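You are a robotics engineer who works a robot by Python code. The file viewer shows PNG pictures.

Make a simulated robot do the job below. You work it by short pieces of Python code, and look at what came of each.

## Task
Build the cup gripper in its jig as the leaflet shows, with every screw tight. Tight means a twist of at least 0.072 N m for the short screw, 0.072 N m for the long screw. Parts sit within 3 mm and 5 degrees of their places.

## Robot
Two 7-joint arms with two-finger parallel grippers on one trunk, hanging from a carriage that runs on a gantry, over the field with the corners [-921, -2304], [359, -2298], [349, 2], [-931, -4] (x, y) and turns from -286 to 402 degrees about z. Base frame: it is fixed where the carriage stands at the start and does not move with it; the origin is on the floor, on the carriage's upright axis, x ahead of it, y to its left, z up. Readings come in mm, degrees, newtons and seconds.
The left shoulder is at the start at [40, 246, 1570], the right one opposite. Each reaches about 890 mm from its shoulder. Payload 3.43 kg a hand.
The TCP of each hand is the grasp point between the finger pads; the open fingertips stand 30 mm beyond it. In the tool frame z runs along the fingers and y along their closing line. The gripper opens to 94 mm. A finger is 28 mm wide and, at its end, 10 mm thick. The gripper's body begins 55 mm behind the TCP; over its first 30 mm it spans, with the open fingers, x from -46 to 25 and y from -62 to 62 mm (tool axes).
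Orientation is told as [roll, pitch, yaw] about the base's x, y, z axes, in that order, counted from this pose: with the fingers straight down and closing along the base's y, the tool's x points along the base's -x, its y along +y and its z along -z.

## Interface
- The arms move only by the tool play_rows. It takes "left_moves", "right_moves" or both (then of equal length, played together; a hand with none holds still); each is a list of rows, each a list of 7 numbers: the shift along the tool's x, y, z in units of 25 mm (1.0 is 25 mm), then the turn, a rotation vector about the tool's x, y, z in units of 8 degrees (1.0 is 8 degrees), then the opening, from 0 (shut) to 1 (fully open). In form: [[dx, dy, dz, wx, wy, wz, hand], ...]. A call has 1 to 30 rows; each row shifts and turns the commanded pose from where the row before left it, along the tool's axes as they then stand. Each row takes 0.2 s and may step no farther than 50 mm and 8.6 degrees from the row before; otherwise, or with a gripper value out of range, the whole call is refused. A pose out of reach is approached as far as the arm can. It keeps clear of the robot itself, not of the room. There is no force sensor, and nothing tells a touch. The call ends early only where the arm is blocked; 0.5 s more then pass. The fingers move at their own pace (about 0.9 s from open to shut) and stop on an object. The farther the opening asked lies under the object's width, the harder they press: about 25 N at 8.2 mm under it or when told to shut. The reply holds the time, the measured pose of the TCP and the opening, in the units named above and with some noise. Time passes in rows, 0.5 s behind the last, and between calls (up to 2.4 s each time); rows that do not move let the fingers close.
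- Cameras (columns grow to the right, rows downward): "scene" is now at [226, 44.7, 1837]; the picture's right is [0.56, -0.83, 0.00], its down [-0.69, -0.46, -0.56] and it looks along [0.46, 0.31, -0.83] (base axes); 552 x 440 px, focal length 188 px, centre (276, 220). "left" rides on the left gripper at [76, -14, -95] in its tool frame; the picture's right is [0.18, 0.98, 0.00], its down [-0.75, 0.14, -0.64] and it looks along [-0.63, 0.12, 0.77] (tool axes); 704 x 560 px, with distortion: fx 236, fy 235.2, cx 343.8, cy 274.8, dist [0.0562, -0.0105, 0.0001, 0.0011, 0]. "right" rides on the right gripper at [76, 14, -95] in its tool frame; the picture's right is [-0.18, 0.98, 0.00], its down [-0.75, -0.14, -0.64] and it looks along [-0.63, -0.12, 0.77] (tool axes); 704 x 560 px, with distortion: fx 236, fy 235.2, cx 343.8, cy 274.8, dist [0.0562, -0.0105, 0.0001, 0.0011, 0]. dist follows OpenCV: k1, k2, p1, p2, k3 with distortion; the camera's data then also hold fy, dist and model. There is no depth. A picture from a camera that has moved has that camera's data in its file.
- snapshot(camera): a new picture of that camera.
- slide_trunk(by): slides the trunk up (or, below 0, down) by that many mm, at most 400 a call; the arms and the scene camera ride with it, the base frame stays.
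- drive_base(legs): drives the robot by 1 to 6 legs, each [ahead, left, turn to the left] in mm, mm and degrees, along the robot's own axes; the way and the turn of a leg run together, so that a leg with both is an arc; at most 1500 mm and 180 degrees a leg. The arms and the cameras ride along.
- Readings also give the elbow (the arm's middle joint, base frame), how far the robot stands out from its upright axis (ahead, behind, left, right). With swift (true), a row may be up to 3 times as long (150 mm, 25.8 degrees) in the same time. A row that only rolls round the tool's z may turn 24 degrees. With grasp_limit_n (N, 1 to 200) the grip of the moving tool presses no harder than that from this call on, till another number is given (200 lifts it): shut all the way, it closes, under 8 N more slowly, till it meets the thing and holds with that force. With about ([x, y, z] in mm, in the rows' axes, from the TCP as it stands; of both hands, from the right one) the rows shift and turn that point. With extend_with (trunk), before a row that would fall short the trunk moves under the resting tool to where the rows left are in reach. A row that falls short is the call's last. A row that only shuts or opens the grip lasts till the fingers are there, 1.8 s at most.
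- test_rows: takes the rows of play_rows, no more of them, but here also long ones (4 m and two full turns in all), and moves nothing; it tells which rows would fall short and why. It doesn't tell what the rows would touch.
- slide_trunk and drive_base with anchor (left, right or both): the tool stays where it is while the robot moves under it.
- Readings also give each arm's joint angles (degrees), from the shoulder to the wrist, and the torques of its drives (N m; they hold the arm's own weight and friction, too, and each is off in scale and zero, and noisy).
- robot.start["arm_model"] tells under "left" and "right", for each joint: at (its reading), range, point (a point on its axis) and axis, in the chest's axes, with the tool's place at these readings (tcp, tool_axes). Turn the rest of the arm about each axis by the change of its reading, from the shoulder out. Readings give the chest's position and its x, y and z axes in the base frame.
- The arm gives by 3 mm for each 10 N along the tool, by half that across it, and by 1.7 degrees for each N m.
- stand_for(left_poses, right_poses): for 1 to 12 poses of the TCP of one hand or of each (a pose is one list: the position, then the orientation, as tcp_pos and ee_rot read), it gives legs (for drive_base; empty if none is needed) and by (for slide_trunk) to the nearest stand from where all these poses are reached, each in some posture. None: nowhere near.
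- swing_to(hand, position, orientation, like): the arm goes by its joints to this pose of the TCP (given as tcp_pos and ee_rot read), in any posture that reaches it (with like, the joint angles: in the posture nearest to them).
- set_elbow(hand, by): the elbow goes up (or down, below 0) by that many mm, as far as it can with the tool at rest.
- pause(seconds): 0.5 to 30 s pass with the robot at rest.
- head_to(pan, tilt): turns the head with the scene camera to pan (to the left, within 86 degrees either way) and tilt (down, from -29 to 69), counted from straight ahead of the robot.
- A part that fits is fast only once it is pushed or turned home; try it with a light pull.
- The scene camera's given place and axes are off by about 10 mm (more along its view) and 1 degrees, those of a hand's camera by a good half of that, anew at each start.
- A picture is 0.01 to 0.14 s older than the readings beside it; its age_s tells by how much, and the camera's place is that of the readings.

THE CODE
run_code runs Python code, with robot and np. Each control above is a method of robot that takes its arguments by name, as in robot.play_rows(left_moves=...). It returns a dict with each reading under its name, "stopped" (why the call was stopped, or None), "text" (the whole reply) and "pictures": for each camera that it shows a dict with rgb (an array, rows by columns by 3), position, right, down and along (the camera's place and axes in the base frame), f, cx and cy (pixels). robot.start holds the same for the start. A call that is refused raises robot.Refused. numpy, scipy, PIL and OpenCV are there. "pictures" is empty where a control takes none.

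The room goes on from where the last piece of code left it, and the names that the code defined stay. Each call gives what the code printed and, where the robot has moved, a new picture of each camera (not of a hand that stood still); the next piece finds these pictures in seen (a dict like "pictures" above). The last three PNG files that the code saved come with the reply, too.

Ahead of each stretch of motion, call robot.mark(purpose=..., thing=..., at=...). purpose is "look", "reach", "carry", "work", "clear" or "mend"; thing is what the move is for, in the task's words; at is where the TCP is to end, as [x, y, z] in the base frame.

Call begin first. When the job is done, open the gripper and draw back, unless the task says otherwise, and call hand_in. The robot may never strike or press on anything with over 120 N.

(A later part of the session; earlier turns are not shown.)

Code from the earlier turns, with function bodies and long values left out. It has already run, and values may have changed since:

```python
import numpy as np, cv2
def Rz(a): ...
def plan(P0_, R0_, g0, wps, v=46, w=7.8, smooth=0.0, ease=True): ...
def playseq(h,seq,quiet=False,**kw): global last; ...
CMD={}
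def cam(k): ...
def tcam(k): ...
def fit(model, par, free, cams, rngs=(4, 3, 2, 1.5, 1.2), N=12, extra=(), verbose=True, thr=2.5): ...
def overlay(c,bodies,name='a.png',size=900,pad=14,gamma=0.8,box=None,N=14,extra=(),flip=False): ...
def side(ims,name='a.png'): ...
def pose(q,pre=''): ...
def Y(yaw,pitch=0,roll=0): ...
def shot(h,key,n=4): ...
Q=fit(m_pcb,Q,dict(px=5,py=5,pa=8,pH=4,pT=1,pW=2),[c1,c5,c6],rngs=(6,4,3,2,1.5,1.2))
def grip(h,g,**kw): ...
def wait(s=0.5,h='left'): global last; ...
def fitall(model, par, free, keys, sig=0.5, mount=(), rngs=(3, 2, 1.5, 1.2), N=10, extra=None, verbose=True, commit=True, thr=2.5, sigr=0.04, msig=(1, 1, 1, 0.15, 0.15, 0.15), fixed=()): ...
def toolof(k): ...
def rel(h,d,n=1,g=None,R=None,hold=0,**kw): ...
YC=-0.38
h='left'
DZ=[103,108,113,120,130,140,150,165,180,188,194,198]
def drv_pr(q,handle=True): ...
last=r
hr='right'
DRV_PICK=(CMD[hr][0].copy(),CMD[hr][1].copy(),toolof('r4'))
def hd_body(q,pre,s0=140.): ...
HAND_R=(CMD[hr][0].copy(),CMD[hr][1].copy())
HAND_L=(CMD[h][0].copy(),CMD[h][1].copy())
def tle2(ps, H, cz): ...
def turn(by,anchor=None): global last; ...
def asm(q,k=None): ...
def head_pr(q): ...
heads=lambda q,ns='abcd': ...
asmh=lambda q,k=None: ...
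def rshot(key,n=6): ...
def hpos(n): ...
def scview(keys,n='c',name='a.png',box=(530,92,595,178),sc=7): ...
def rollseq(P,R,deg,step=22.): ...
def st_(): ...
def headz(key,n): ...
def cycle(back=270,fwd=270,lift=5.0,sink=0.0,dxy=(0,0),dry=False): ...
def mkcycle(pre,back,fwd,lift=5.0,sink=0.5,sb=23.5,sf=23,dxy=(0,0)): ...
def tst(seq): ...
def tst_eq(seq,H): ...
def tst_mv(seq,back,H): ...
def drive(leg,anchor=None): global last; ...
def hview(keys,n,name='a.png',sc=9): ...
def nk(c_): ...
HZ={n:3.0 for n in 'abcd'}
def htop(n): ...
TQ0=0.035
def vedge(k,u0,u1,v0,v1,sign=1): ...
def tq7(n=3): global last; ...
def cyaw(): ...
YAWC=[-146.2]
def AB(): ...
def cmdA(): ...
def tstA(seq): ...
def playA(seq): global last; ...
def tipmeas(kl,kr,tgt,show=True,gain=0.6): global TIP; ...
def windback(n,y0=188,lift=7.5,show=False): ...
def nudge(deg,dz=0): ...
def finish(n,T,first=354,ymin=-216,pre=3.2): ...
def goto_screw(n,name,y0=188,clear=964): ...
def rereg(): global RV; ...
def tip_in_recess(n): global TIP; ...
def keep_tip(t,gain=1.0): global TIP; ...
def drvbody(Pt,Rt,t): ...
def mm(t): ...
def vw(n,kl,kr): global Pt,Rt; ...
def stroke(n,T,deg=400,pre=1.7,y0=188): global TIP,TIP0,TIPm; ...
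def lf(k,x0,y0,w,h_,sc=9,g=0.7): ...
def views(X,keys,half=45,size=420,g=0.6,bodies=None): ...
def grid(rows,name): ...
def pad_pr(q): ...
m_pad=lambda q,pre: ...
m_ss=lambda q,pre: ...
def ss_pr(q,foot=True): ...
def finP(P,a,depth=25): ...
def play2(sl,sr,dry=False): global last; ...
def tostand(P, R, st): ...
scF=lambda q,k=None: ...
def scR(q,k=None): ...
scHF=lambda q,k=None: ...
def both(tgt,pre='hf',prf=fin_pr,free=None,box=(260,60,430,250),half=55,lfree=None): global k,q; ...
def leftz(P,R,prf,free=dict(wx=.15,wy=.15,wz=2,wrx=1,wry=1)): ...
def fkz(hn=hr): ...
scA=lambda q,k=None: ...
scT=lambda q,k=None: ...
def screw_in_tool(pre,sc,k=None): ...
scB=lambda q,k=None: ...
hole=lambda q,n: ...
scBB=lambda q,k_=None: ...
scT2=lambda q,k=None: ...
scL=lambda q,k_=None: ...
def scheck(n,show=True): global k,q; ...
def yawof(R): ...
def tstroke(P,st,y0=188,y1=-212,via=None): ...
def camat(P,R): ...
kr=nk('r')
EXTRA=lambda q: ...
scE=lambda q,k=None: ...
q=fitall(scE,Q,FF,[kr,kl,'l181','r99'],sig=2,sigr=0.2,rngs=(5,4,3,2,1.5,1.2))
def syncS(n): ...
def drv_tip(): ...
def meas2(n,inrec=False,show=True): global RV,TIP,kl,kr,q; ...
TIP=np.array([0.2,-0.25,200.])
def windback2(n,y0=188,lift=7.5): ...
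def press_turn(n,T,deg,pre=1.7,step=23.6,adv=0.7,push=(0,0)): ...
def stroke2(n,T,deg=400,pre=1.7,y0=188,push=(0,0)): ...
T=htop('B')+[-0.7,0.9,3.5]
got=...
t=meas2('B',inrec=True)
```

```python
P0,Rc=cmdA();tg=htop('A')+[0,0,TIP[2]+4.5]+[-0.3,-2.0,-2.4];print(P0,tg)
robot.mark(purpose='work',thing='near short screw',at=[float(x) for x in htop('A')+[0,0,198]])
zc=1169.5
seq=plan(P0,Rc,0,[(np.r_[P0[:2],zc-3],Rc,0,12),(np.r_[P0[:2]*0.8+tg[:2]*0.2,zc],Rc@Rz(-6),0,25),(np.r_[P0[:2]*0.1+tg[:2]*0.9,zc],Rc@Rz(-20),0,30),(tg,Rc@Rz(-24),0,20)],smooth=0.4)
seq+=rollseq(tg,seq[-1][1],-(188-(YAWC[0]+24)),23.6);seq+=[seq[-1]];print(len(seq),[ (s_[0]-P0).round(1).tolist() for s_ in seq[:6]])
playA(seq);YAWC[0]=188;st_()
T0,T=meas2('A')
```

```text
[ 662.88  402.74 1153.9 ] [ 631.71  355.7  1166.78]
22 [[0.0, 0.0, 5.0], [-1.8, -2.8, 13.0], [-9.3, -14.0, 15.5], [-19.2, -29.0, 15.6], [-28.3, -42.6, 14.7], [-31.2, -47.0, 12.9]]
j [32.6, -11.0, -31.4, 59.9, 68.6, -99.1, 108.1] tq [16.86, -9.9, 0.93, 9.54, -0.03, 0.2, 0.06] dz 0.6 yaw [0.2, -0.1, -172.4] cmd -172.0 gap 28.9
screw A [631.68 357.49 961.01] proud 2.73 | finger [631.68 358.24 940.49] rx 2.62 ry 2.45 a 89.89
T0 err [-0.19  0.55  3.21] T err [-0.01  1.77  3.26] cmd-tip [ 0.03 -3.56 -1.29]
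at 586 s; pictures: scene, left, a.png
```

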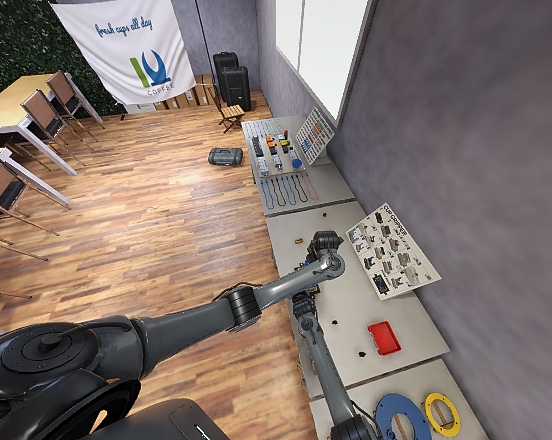

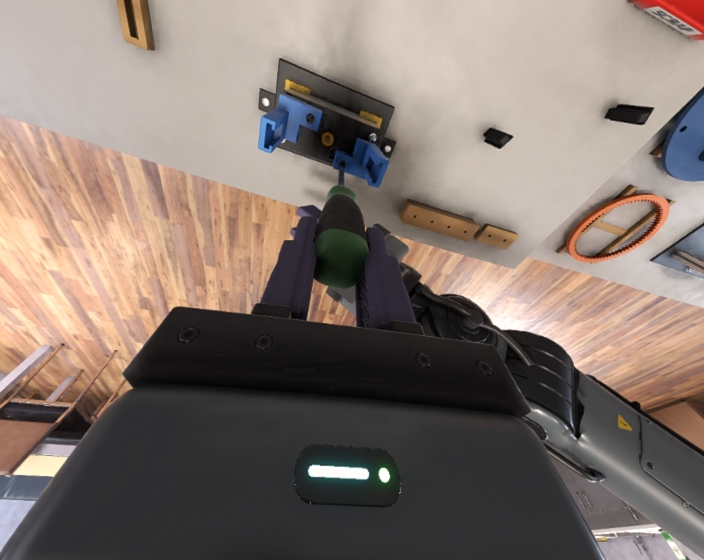

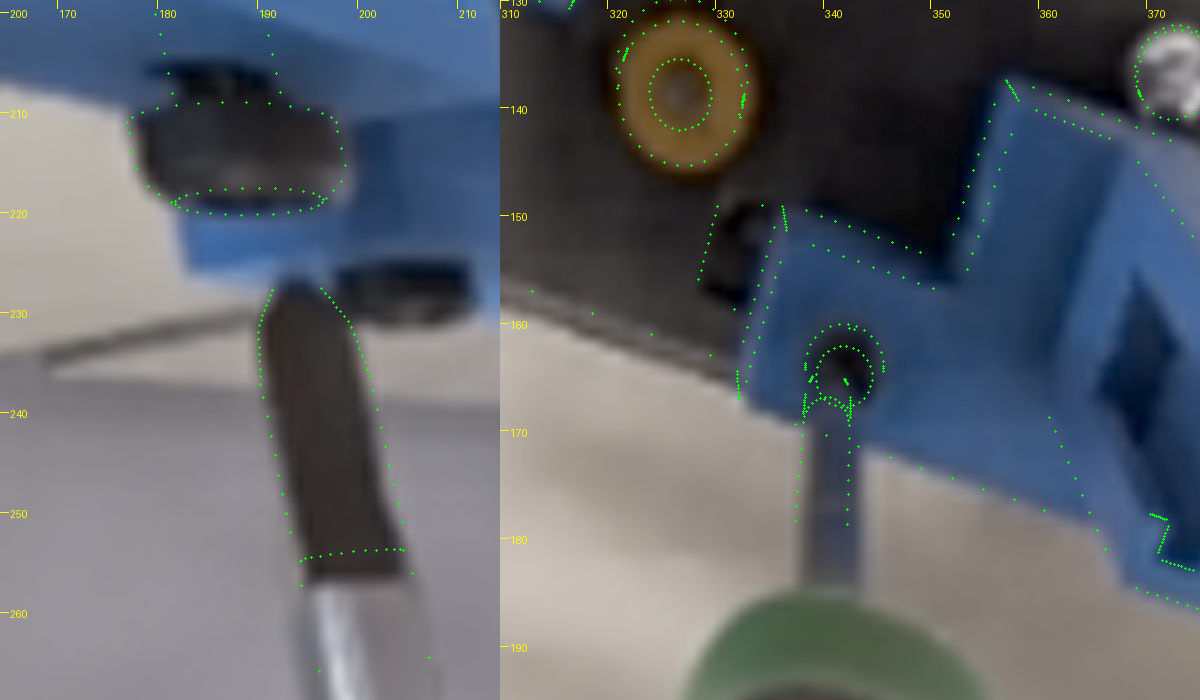

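```python
TIP=np.array([-1.2,-0.2,200.])
T0,T=stroke2('A',htop('A')+[-0.8,0.65,4.0],deg=404,push=(0.3,0.6))
```

```text
j [39.6, -7.2, -10.3, 49.4, -83.8, -88.7, -163.7] tq [16.74, -4.38, 1.05, 8.33, 0.05, 0.08, 0.02] dz 1.1 yaw [0.2, 0.0, 143.4] cmd 144.0 gap 28.9
screw A [632.31 357.81 960.25] proud 1.84 | finger [631.99 358.68 940.63] rx 2.70 ry 3.17 a 89.48
   recess in tool [ -1.29   0.11 199.08]
TIP [ -1.26  -0.02 200.  ] other [663.39 404.77 957.85]
screw A [631.49 357.99 960.18] proud 1.89 | finger [631.62 358.92 940.5 ] rx 2.60 ry 2.49 a 89.38
T0 err [0.54 0.83 2.16] T err [0.86 1.7  2.66] cmd-tip [-0.21 -4.12 -0.54]
at 595 s; pictures: scene, a.png
```

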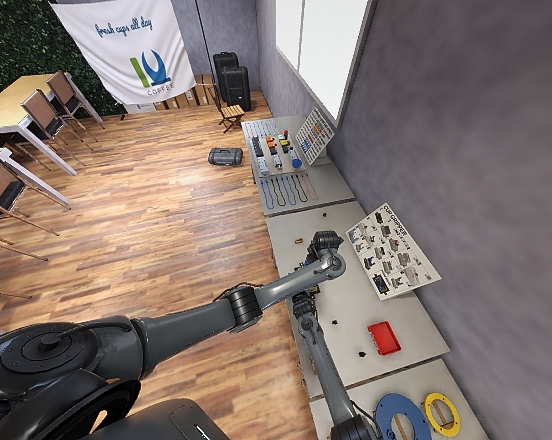

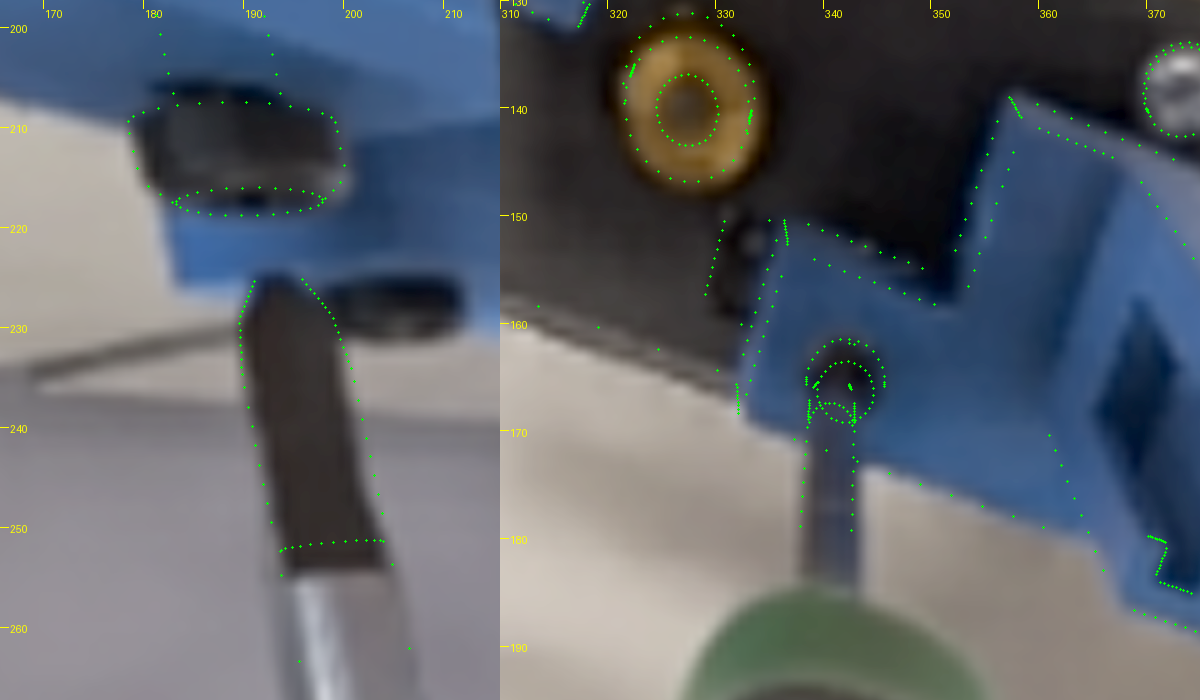

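```python
T0,T=stroke2('A',htop('A')+[0.3,1.0,3.4],deg=404)
```

```text
j [38.8, -7.6, -9.2, 50.3, -83.0, -90.0, -164.7] tq [17.91, -6.82, 0.76, 9.07, 0.02, 0.36, 0.01] dz 0.3 yaw [0.3, 0.1, 143.5] cmd 144.0 gap 28.9
screw A [631.61 357.14 959.43] proud 0.99 | finger [631.53 358.1  940.66] rx 3.35 ry 2.32 a 89.32
   recess in tool [ -1.19  -0.2  199.43]
TIP [ -1.22  -0.13 200.  ] other [663.2  404.54 957.88]
screw A [631.57 356.43 959.39] proud 1.07 | finger [631.57 357.22 940.53] rx 2.66 ry 2.32 a 89.26
T0 err [0.63 0.85 3.98] T err [0.19 0.85 5.28] cmd-tip [ 0.22 -2.48 -2.43]
at 605 s; pictures: scene, a.png
```

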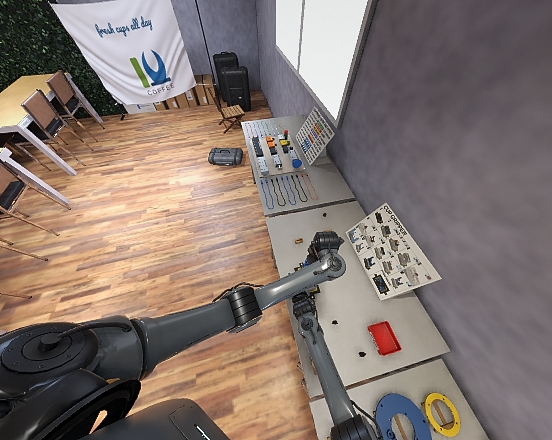

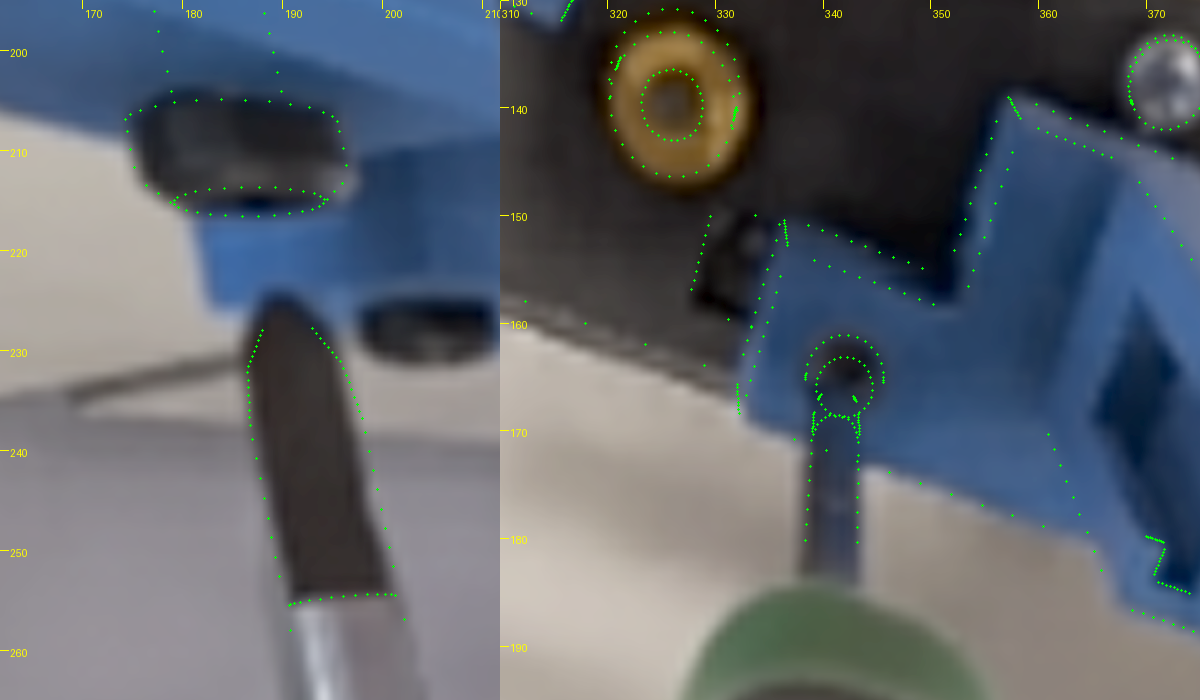

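```python
T0,T=stroke2('A',htop('A')+[0.2,0.9,4.8],deg=408,push=(0.3,1.6))
```

```text
j [39.6, -6.6, -11.7, 49.7, -84.5, -87.6, -166.3] tq [16.5, -5.05, 0.79, 8.35, -0.01, 0.25, 0.02] dz 0.8 yaw [0.0, -0.2, 139.2] cmd 140.0 gap 28.9
screw A [631.21 358.32 958.69] proud 0.44 | finger [631.63 359.22 940.45] rx 2.51 ry 0.59 a 89.46
   recess in tool [ -1.09   0.16 198.42]
TIP [ -1.14   0.05 200.  ] other [663.14 404.45 957.94]
screw A [631.58 358.85 958.56] proud 0.49 | finger [631.87 359.52 940.26] rx 2.43 ry 0.11 a 89.35
T0 err [ 0.34 -2.08  2.54] T err [8.79 7.89 0.36] cmd-tip [ -8.3  -11.29   1.84]
at 614 s; pictures: scene, a.png
```

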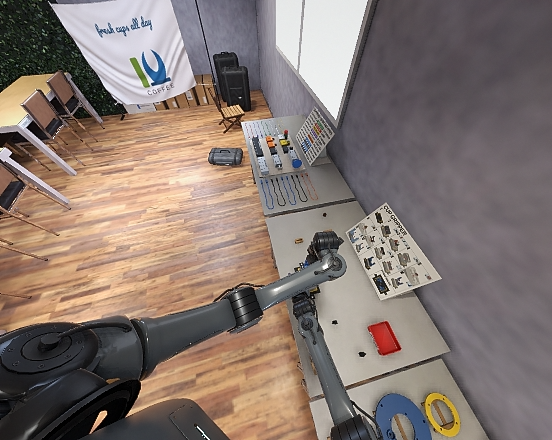

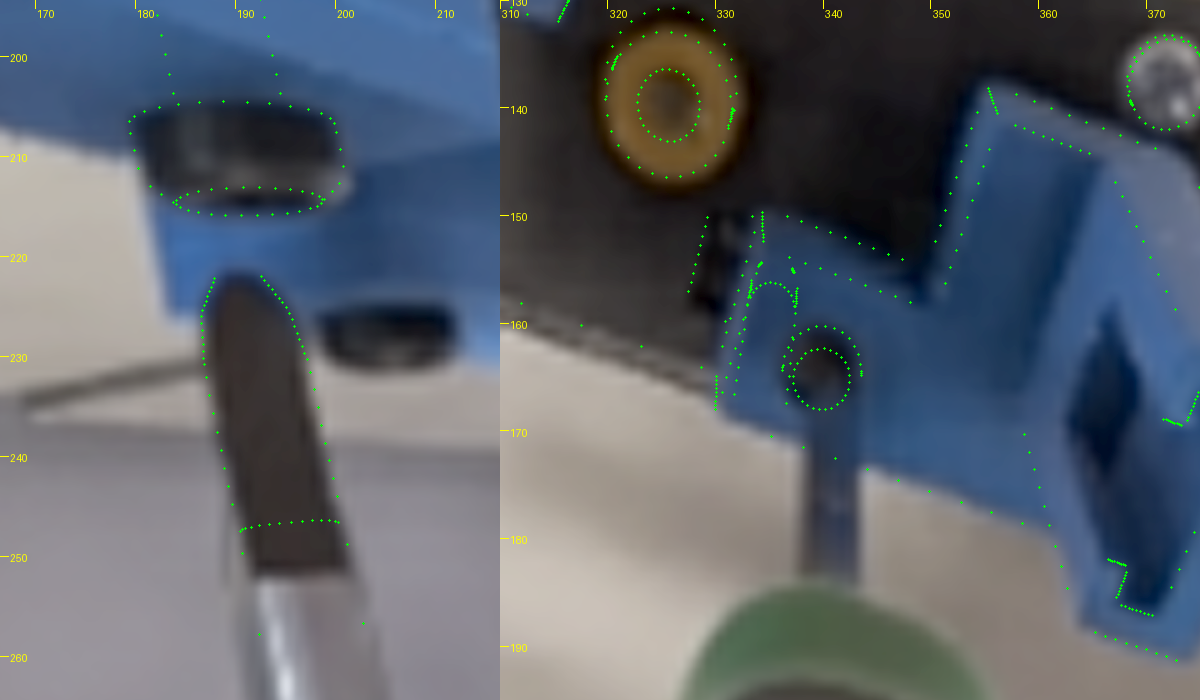

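```python
P0,Rc=cmdA()
for ex in (23,47,60):
    s1=rollseq(P0,Rc,-ex,23.6);P2=P0+[0.5,1.2,-8]
    s2=s1+[(P2,s1[-1][1],0)]+rollseq(P2,s1[-1][1],188+ex+220,23.6)
    print(ex,len(s2),tstA(s2))
```

```text
23 21 ok
47 23 ok
60 24 ok
at 614 s; pictures: scene
```

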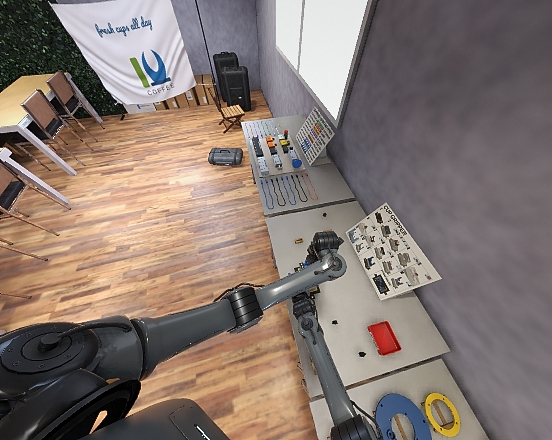

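```python
P0,Rc=cmdA();P1=P0+[0.5,1.2,0.3]
seq=[(P1,Rc@Rz(-8),0)]+rollseq(P1,Rc@Rz(-8),-47,23.6);playA(seq+[seq[-1]]);YAWC[0]=243
T0,T=meas2('A')
```

```text
screw A [631.86 359.09 958.48] proud 0.56 | finger [632.2  359.76 940.11] rx 2.40 ry 0.14 a 89.22
T0 err [-0.55  0.22  3.7 ] T err [-15.71 -15.88   7.45] cmd-tip [16.41 13.43 -4.88]
at 615 s; pictures: scene, left, a.png
```

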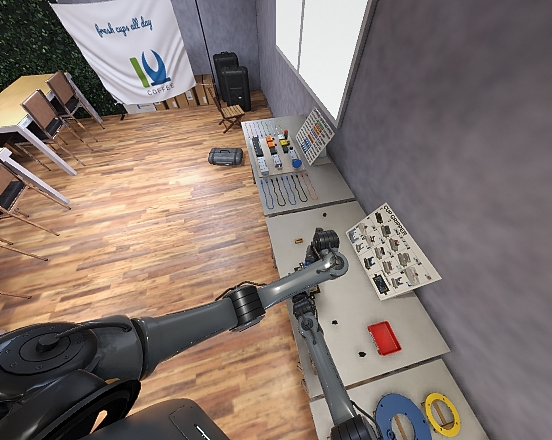

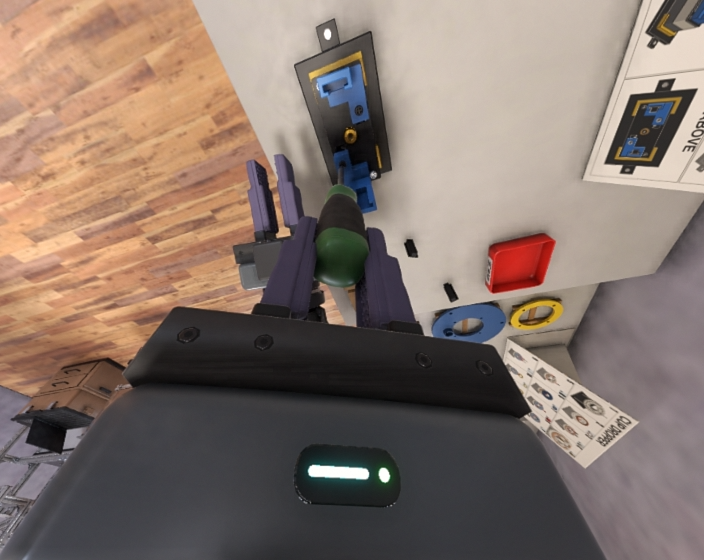

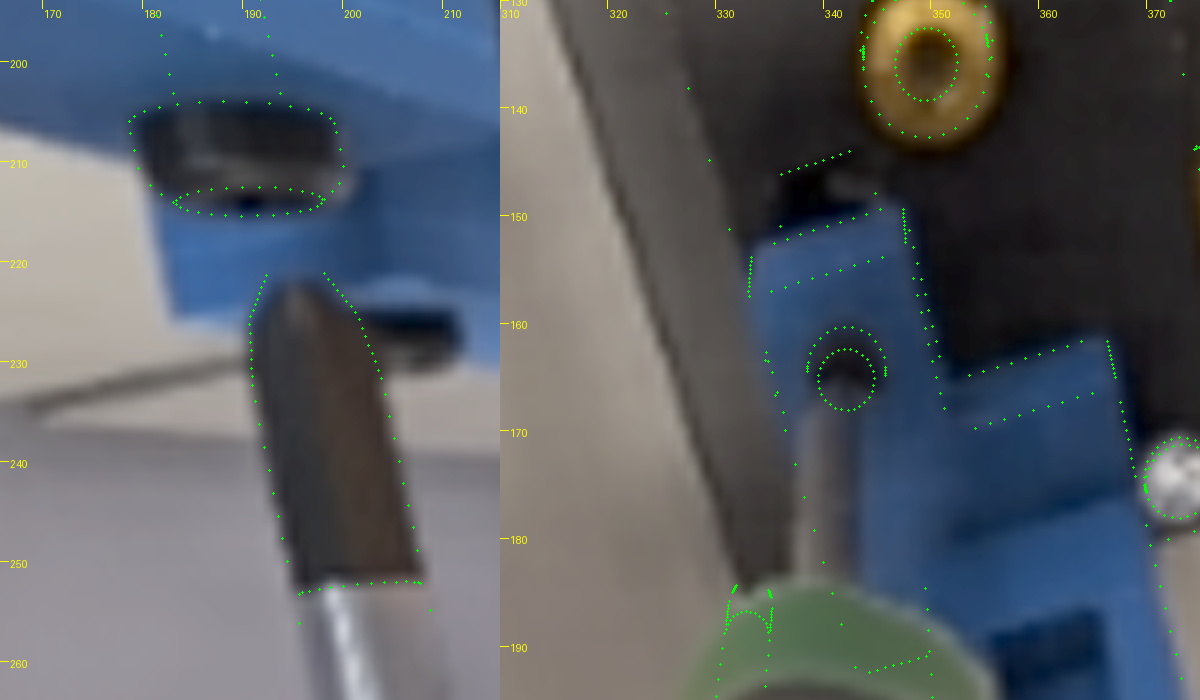

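```python
press_turn('A',htop('A')+[-1.1,0.65,3.4],389,pre=3.1,push=(0.3,-0.3))
got=TQ0-last['left_joint torques'][6]>0.06;n_=0
while YAWC[0]-23>=-221:
    t=nudge(23.5)
    if t>0.06 and got: break
    got=t>0.06
tw=tq7(1)
Q.update(FArx=0.3,FAry=0.,FAz=940.0,FAy=358.6,FAx=632.0);HZ['A']=957.9+0.2-Q['Cz']
t=meas2('A',inrec=True)
side([overlay(cam(kr),scE(q),None,size=900,box=(0,100,300,380))],'a.png')
```

```text
j [34.8, -9.3, -5.7, 55.3, -71.0, -94.4, -108.7] tq [16.54, -5.55, -0.08, 8.38, 0.0, 0.49, -0.08] dz 3.6 yaw [0.1, -0.4, -146.3] cmd -146.0 gap 28.9
yaw -170 tq7 -0.03 tq5 -0.25 tq6 0.04 tq4 8.6 dz 2.5 gap 28.9 [-72.5, -94.1, -130.3]
tq7 [-0.03, -0.08] twist ~0.090
screw A [632.08 358.78 957.89] proud 0.16 | finger [632.36 358.82 939.9 ] rx 0.12 ry 0.12 a 88.82
   recess in tool [ -1.96  -0.53 198.34]
at 621 s; pictures: scene, left, a.png
```

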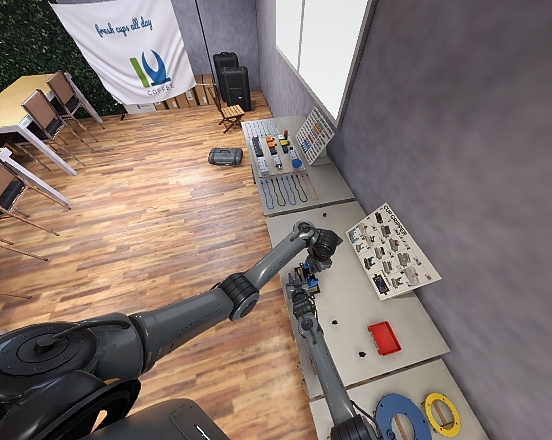

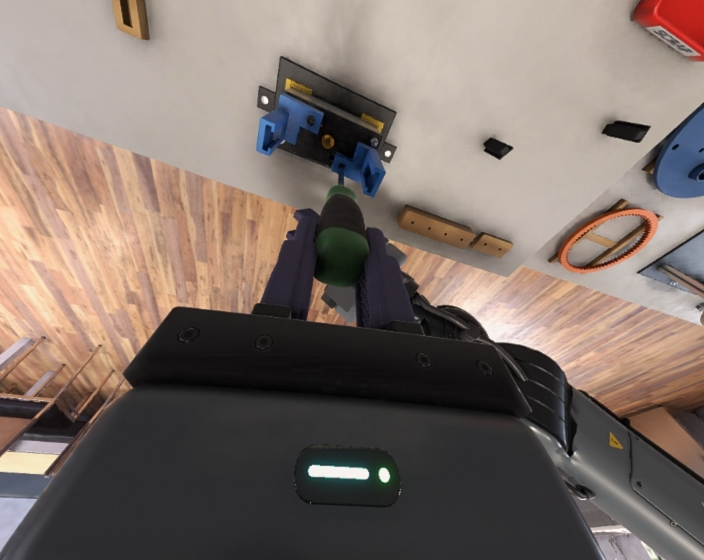

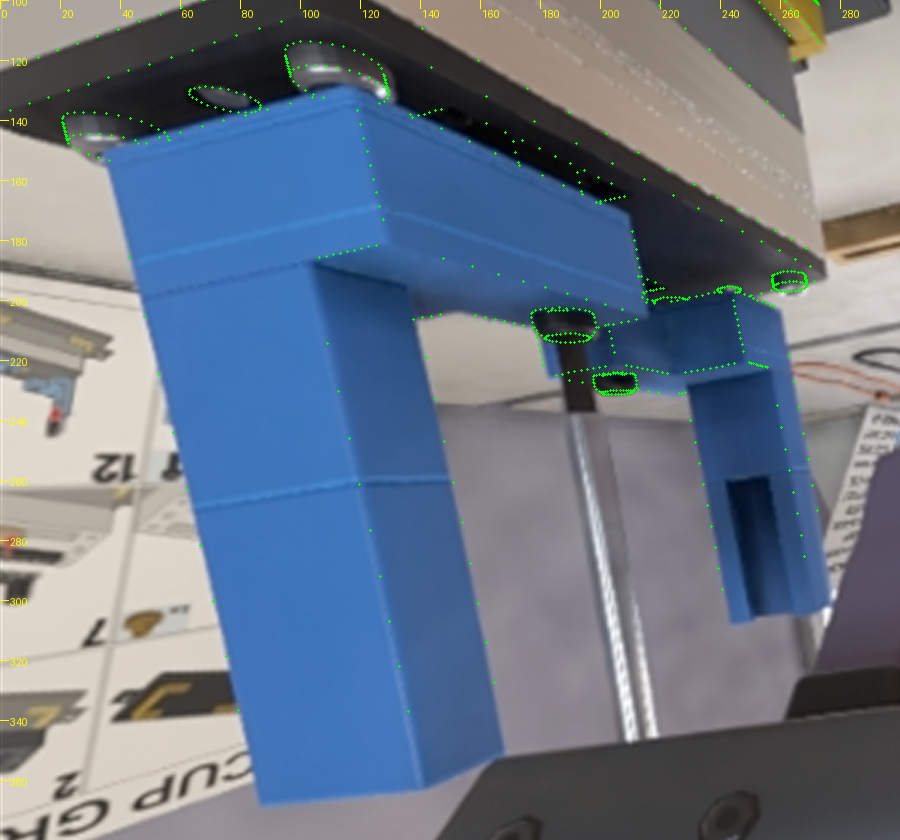

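```python
t=nudge(16,dz=-0.8);tw=tq7(1)
t=meas2('A',inrec=True);keep_tip(t,0.6);print(TIP)
for n in 'AB': print(n,pose(Q,'F'+n)[0],[round(Q[f'F{n}{c_}'],2) for c_ in('a','rx','ry')])
print(HAND_R,HAND_L,DRV_PICK)
```

```text
yaw -186 tq7 -0.05 tq5 -0.07 tq6 0.46 tq4 8.1 dz 4.0 gap 28.9 [-74.7, -93.3, -144.2]
tq7 [-0.05, -0.06] twist ~0.090
screw A [631.6  358.51 958.04] proud 0.29 | finger [632.28 359.05 939.92] rx 0.29 ry 0.16 a 88.21
   recess in tool [ -3.57   0.13 198.17]
[ -2.6   0.1 200. ]
A [632.28 359.05 939.92] [np.float64(88.21), np.float64(0.29), np.float64(0.16)]
B [663.42 404.54 939.96] [np.float64(-91.53), np.float64(0.03), np.float64(-0.13)]
(array([ 575.49,  450.  , 1040.82]), array([[-0.  , -1.  , -0.  ],
       [-0.01,  0.  ,  1.  ],
       [-1.  ,  0.  , -0.01]])) (array([ 577.37,  470.84, 1091.65]), array([[-0.98, -0.21,  0.  ],
       [-0.21,  0.98,  0.  ],
       [-0.  ,  0.  , -1.  ]])) (array([875.83, 291.9 , 884.56]), array([[ 0.03, -1.  , -0.  ],
       [-1.  , -0.03,  0.05],
       [-0.05,  0.  , -1.  ]]), (array([873.91, 289.73, 883.72]), array([[ 0.03, -1.  , -0.  ],
       [-1.  , -0.03,  0.05],
       [-0.05,  0.  , -1.  ]])))
at 622 s; pictures: scene, left
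```

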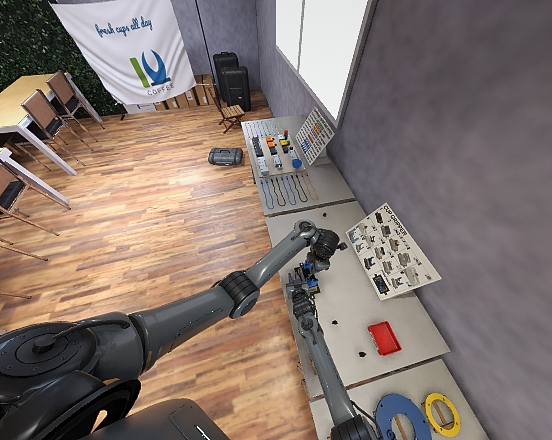

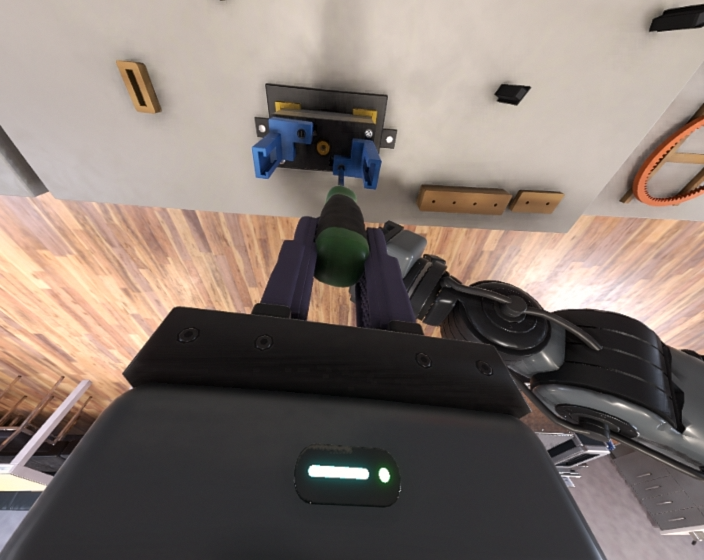

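```python
print(DZ,{k_:round(float(v),2) for k_,v in Q.items() if k_.startswith('dR')})
P0,Rc,_=CMD[h]
D=np.array([597.,372.]);PL=np.r_[D+[0,-2.5],1178.]
yL=-12.
sl=plan(P0,Rc,0,[(P0+[0,0,14],Rc,0,10),(np.r_[P0[:2]*0.8+PL[:2]*0.2,1174.],Rc@Rz(-5),0,20),(PL,Rc@Rz(-16),0,20)],smooth=0.4)
sl+=rollseq(PL,sl[-1][1],-(yL-(YAWC[0]+16)),23.6)
Rh=Y(78,-90);dirh=Rh[:,2];Pgr=np.r_[D,1119.]-21.5*dirh
sr=plan(*CMD[hr],[(np.array([556,315,1045.]),Y(83,-68),30),(Pgr-70*dirh+[0,0,-12],Y(79,-86),48),(Pgr-48*dirh,Rh,52,25)],smooth=0.8,v=25,w=5)
print(len(sl),len(sr),[ (s_[0]-P0).round(1).tolist() for s_ in sl[:5]]);play2(sl,sr,dry=True)
n=max(len(sl),len(sr));sl2=sl+[sl[-1]]*(n-len(sl));sr2=sr+[sr[-1]]*(n-len(sr))
sl2+=[sl2[-1]]*2;sr2+=[(Pgr-20*dirh,Rh,52),(Pgr,Rh,52)]
for PLr,Rr in [(PL+[0,0,48],Y(yL))]:
    play2(sl2+plan(PL,Y(yL),50,[(PLr,Rr,50),(np.array([570,470,1230.]),Y(-10,-15),50)]),sr2,dry=True)
```

```text
[103, 108, 113, 120, 130, 140, 150, 165, 180, 188, 194, 198] {'dRx': 0.53, 'dRy': -0.51, 'dRz': 21.51, 'dRrx': 0.0, 'dRry': -0.76, 'dRrz': -0.15}
12 9 [[0.0, 0.0, 4.6], [-1.2, 0.4, 13.5], [-12.4, 4.4, 19.4], [-29.4, 10.4, 21.8], [-38.0, 13.4, 22.9]]
12 every row is in reach
19 every row is in reach
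at 622 s; pictures: scene
```

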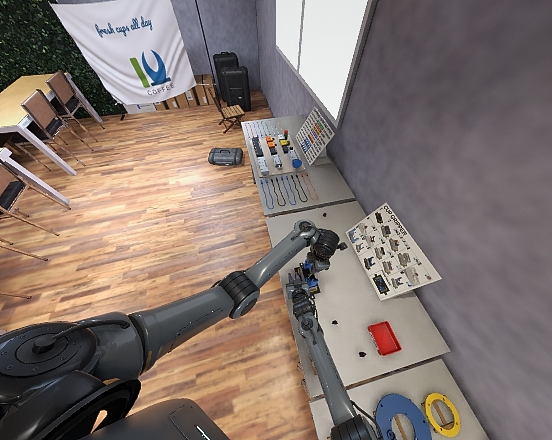

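```python
robot.mark(purpose='carry',thing='screwdriver',at=[float(x) for x in PL])
play2(sl+[sl[-1]],sr);YAWC[0]=yL
kl=nk('l');shot(h,kl,5);kr=nk('r');shot(hr,kr,6)
q=fitall(scE,Q,{},[kl],sig=1.5,sigr=0.1,rngs=(4,3,2,1.5,1.2))
TIP=np.array([-3.2,0.1,200.]);Pt,Rt=toolof(kl);Pd,Rd=drvbody(Pt,Rt,TIP);print(Pd,Pd+Rd[:,2]*140)
Pr,Rr=toolof(kr);print('s140 in right tool',Rr.T@(Pd+Rd[:,2]*140-Pr))
side([overlay(cam(kr),[(drv_pr(Q),Pd,Rd)]+scE(Q),None,size=1000,box=(150,0,560,340))],'a.png')
```

```text
13 every row is in reach
left t=625.4 stop=None P=[ 597.1  372.2 1178.6] rpy=[-0.1, 0.1, -12.6] gap=28.9 dP=[0.1 2.7 0.6] dR=[-0.08  0.12 -0.6 ]
   q=[20.1, -6.3, -15.7, 81.9, -1.3, -103.2, -37.7] tq=[14.38, -7.11, 0.18, 10.56, -0.16, 0.09, 0.01] chestz=1623.2
right t=625.4 stop=None P=[ 582.7  299.5 1118.8] rpy=[41.2, -89.6, 36.3] gap=51.9 dP=[ 0.15 -4.52 -0.2 ] dR=[-0.24  0.32 -0.5 ]
   q=[4.2, 9.3, -54.1, 71.0, 20.9, 19.3, 17.0] tq=[9.18, -5.18, 1.58, 6.58, 0.5, 0.74, -0.12] chestz=1623.2

   l205 [ 0.79 -0.48 -0.53 -0.09  0.14  0.05] n 473 med 0.26
[599.27 371.45 979.21] [ 597.47  371.97 1119.19]
s140 in right tool [-0.14  1.44 72.19]
at 625 s; pictures: scene, right, left, a.png
```

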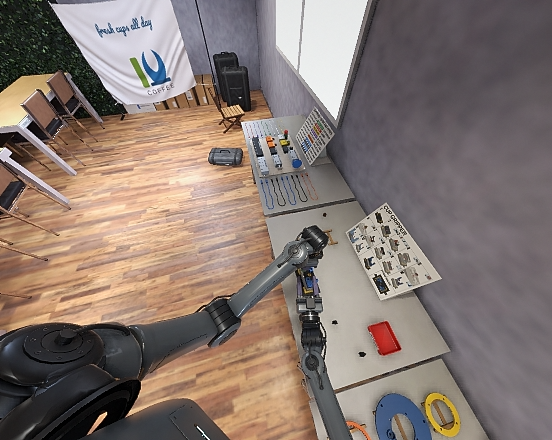

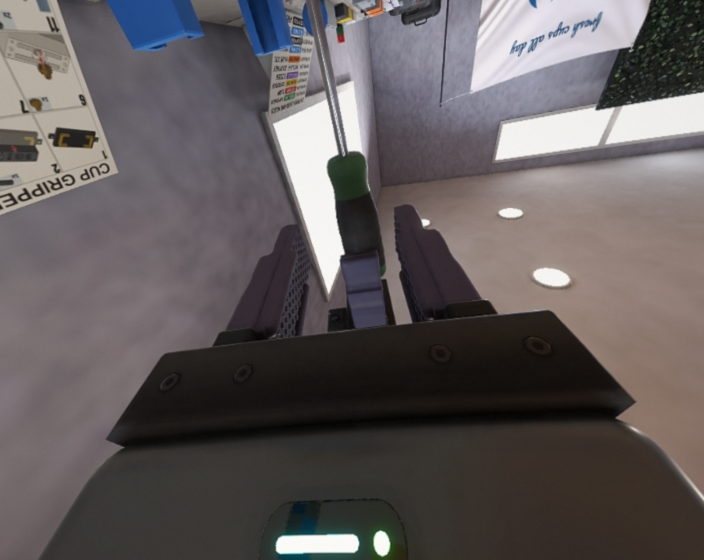

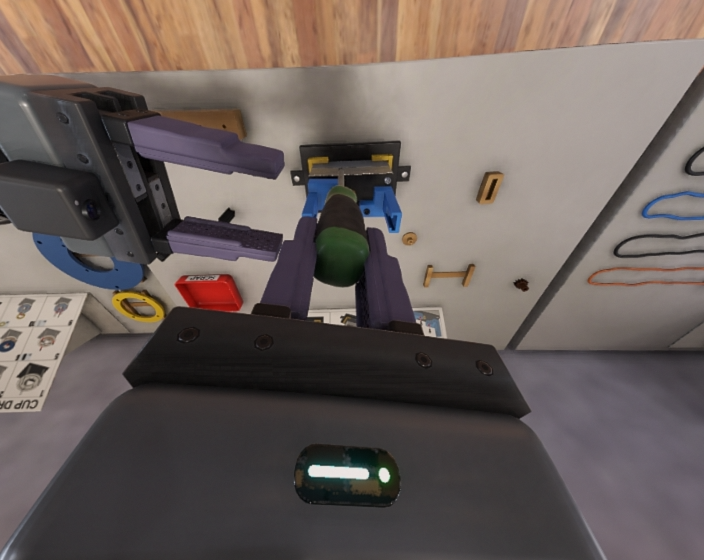

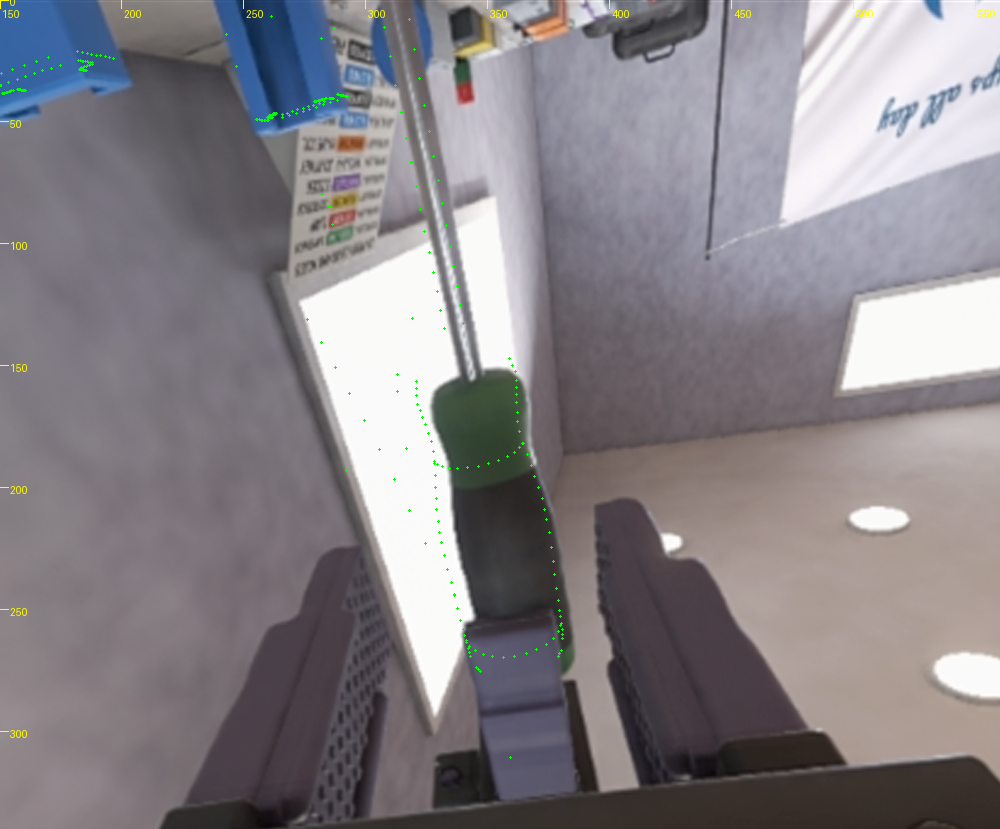

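```python
q0=dict(Q);q0.update(dRx=-4.,dRy=4.5,dRz=70.,dRrx=0.,dRry=0.,dRrz=0.)
md=lambda q:[(drv_pr(q),*hd_body(q,'dR'))]
q=fit(md,q0,dict(dRx=4,dRy=4,dRz=3,dRry=2,dRrz=2),[tcam(kr)],rngs=(6,4,3,2,1.5))
side([overlay(tcam(kr),md(q),None,size=900,box=(250,0,460,340))],'a.png')
```

```text
dRx=-8.47(0.54) dRy=3.78(0.08) dRz=69.72(0.95) dRry=-15.78(1.24) dRrz=-1.66(0.12) | n=[114] med=0.52
at 625 s; pictures: a.png
```

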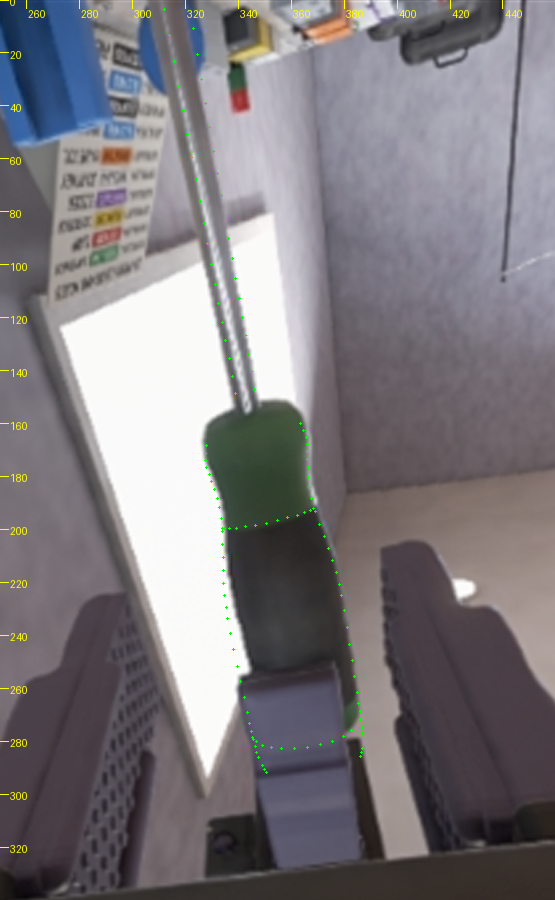

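```python
q=fit(md,q0,dict(dRx=4,dRy=4,dRz=1.0,dRrz=1),[tcam(kr)],rngs=(6,4,3,2,1.5))
P0,Rc0,g0=CMD[hr]
d=Rc0@np.array([np.clip(q['dRx']-0.5,-4,4),q['dRy']-YC,71.5-21.5]);print(d)
robot.mark(purpose='reach',thing='screwdriver',at=[float(x) for x in P0+d])
d0=d-Rc0[:,2]*50
playseq(hr,[(P0+d0*0.8+Rc0[:,2]*14,Rc0,50),(P0+d0+Rc0[:,2]*34,Rc0,48),(P0+d0+Rc0[:,2]*46,Rc0,46),(P0+d,Rc0,46),(P0+d,Rc0,46)])
kr=nk('r');shot(hr,kr,6)
q0.update(dRx=0.,dRy=-0.4,dRz=21.5,dRrz=q['dRrz'])
q=fit(md,q0,dict(dRx=4,dRy=3,dRz=2,dRrz=1),[tcam(kr)],rngs=(6,4,3,2,1.5))
side([overlay(tcam(kr),md(q),None,size=900,box=(250,0,460,340))],'a.png')
```

```text
dRx=-7.81(0.50) dRy=4.32(0.09) dRz=77.42(1.12) dRrz=-1.89(0.09) | n=[102] med=0.62
[ 5.79 49.89  4.  ]
right t=626.6 stop=None P=[ 588.5  351.  1121.3] rpy=[26.3, -89.1, 51.2] gap=45.8 dP=[ 0.16 -2.9  -1.7 ] dR=[-0.7   0.56 -0.5 ]
   q=[9.7, 2.9, -53.2, 62.3, 19.1, 19.3, 17.1] tq=[10.99, -7.02, 1.58, 6.96, 0.47, 0.72, -0.09] chestz=1623.2
dRx=-4.32(0.45) dRy=-0.43(0.07) dRz=25.62(0.64) dRrz=-2.02(0.08) | n=[92] med=0.40
at 627 s; pictures: scene, right, a.png
```

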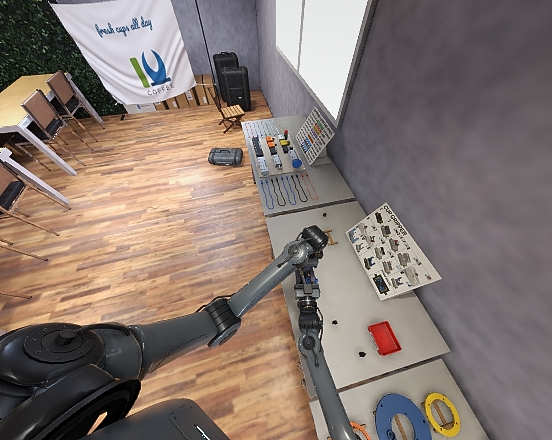

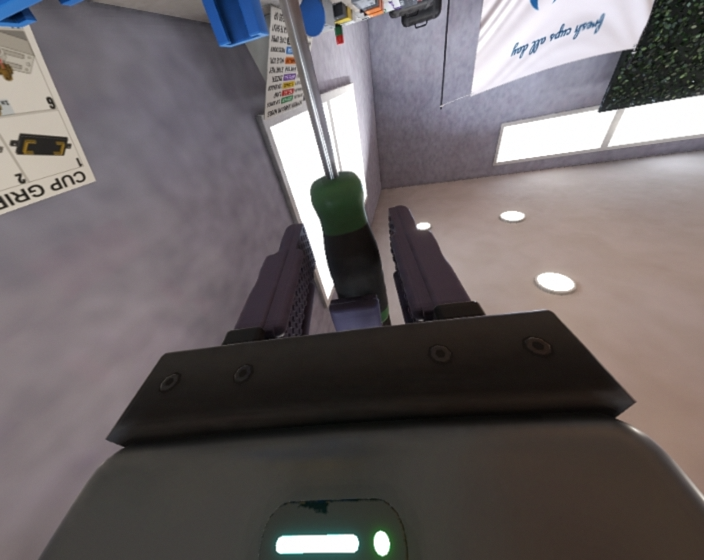

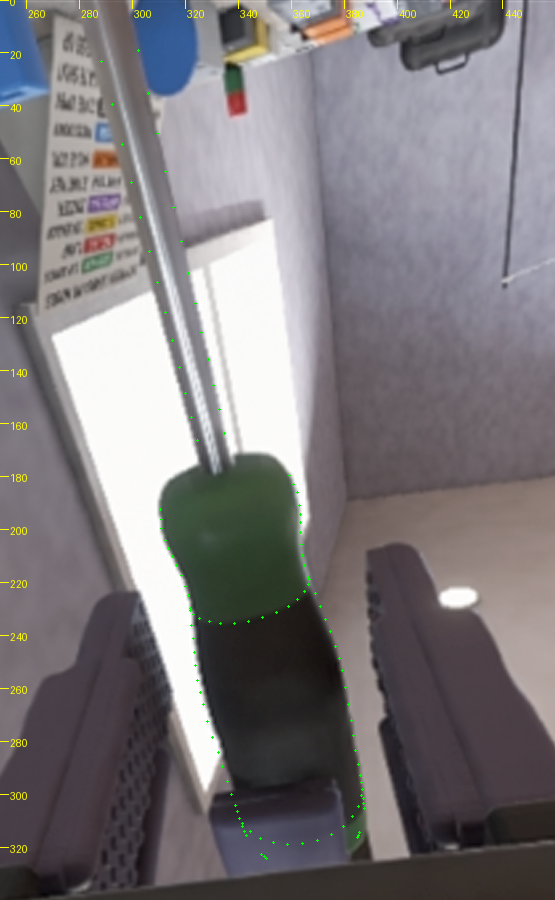

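```python
P0,Rc0,g0=CMD[hr]
rel(hr,Rc0@np.array([-2.5,0,4.3]),1,quiet=True)
grip(hr,20);wait(0.5,hr)
assert 29<last['right_finger_gap']<35
robot.mark(purpose='clear',thing='screwdriver',at=[570.,470.,1230.])
grip(h,50)
kr=nk('r');shot(hr,kr,6)
q0.update(dRx=-1.8,dRy=-0.4,dRz=21.5,dRrz=-0.5)
q=fit(md,q0,dict(dRx=3,dRy=1,dRz=1,dRrz=2),[tcam(kr)],rngs=(6,4,3,2,1.5))
side([overlay(tcam(kr),md(q),None,size=900,box=(250,0,460,340))],'a.png')
```

```text
right t=628.0 stop=None P=[ 590.2  354.6 1123.4] rpy=[23.6, -89.2, 54.0] gap=32.5 dP=[ 0.96 -3.51 -2.1 ] dR=[-0.65  0.47 -0.4 ]
   q=[10.3, 2.6, -53.1, 62.0, 18.8, 19.0, 17.1] tq=[12.32, -5.5, 2.44, 6.3, 0.93, 0.63, -0.11] chestz=1623.2
right t=628.5 stop=None P=[ 590.3  354.6 1123.4] rpy=[20.1, -89.2, 57.5] gap=32.5 dP=[ 1.06 -3.51 -2.1 ] dR=[-0.68  0.43 -0.4 ]
   q=[10.3, 2.6, -53.2, 62.0, 18.8, 19.0, 17.1] tq=[11.92, -5.56, 2.71, 6.32, 1.04, 0.63, -0.08] chestz=1623.2
left t=629.5 stop=None P=[ 597.1  372.9 1180. ] rpy=[0.0, -0.1, -12.7] gap=49.6 dP=[0.1 3.4 2. ] dR=[-0.02 -0.1  -0.7 ]
   q=[19.9, -6.3, -15.5, 82.2, -1.4, -103.0, -37.8] tq=[14.7, -5.86, 0.01, 10.25, -0.04, -0.01, 0.04] chestz=1623.2
dRx=-1.48(0.36) dRy=-1.58(0.09) dRz=20.45(0.46) dRrz=-1.66(0.10) | n=[82] med=0.40
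at 630 s; pictures: scene, right, left, a.png
```

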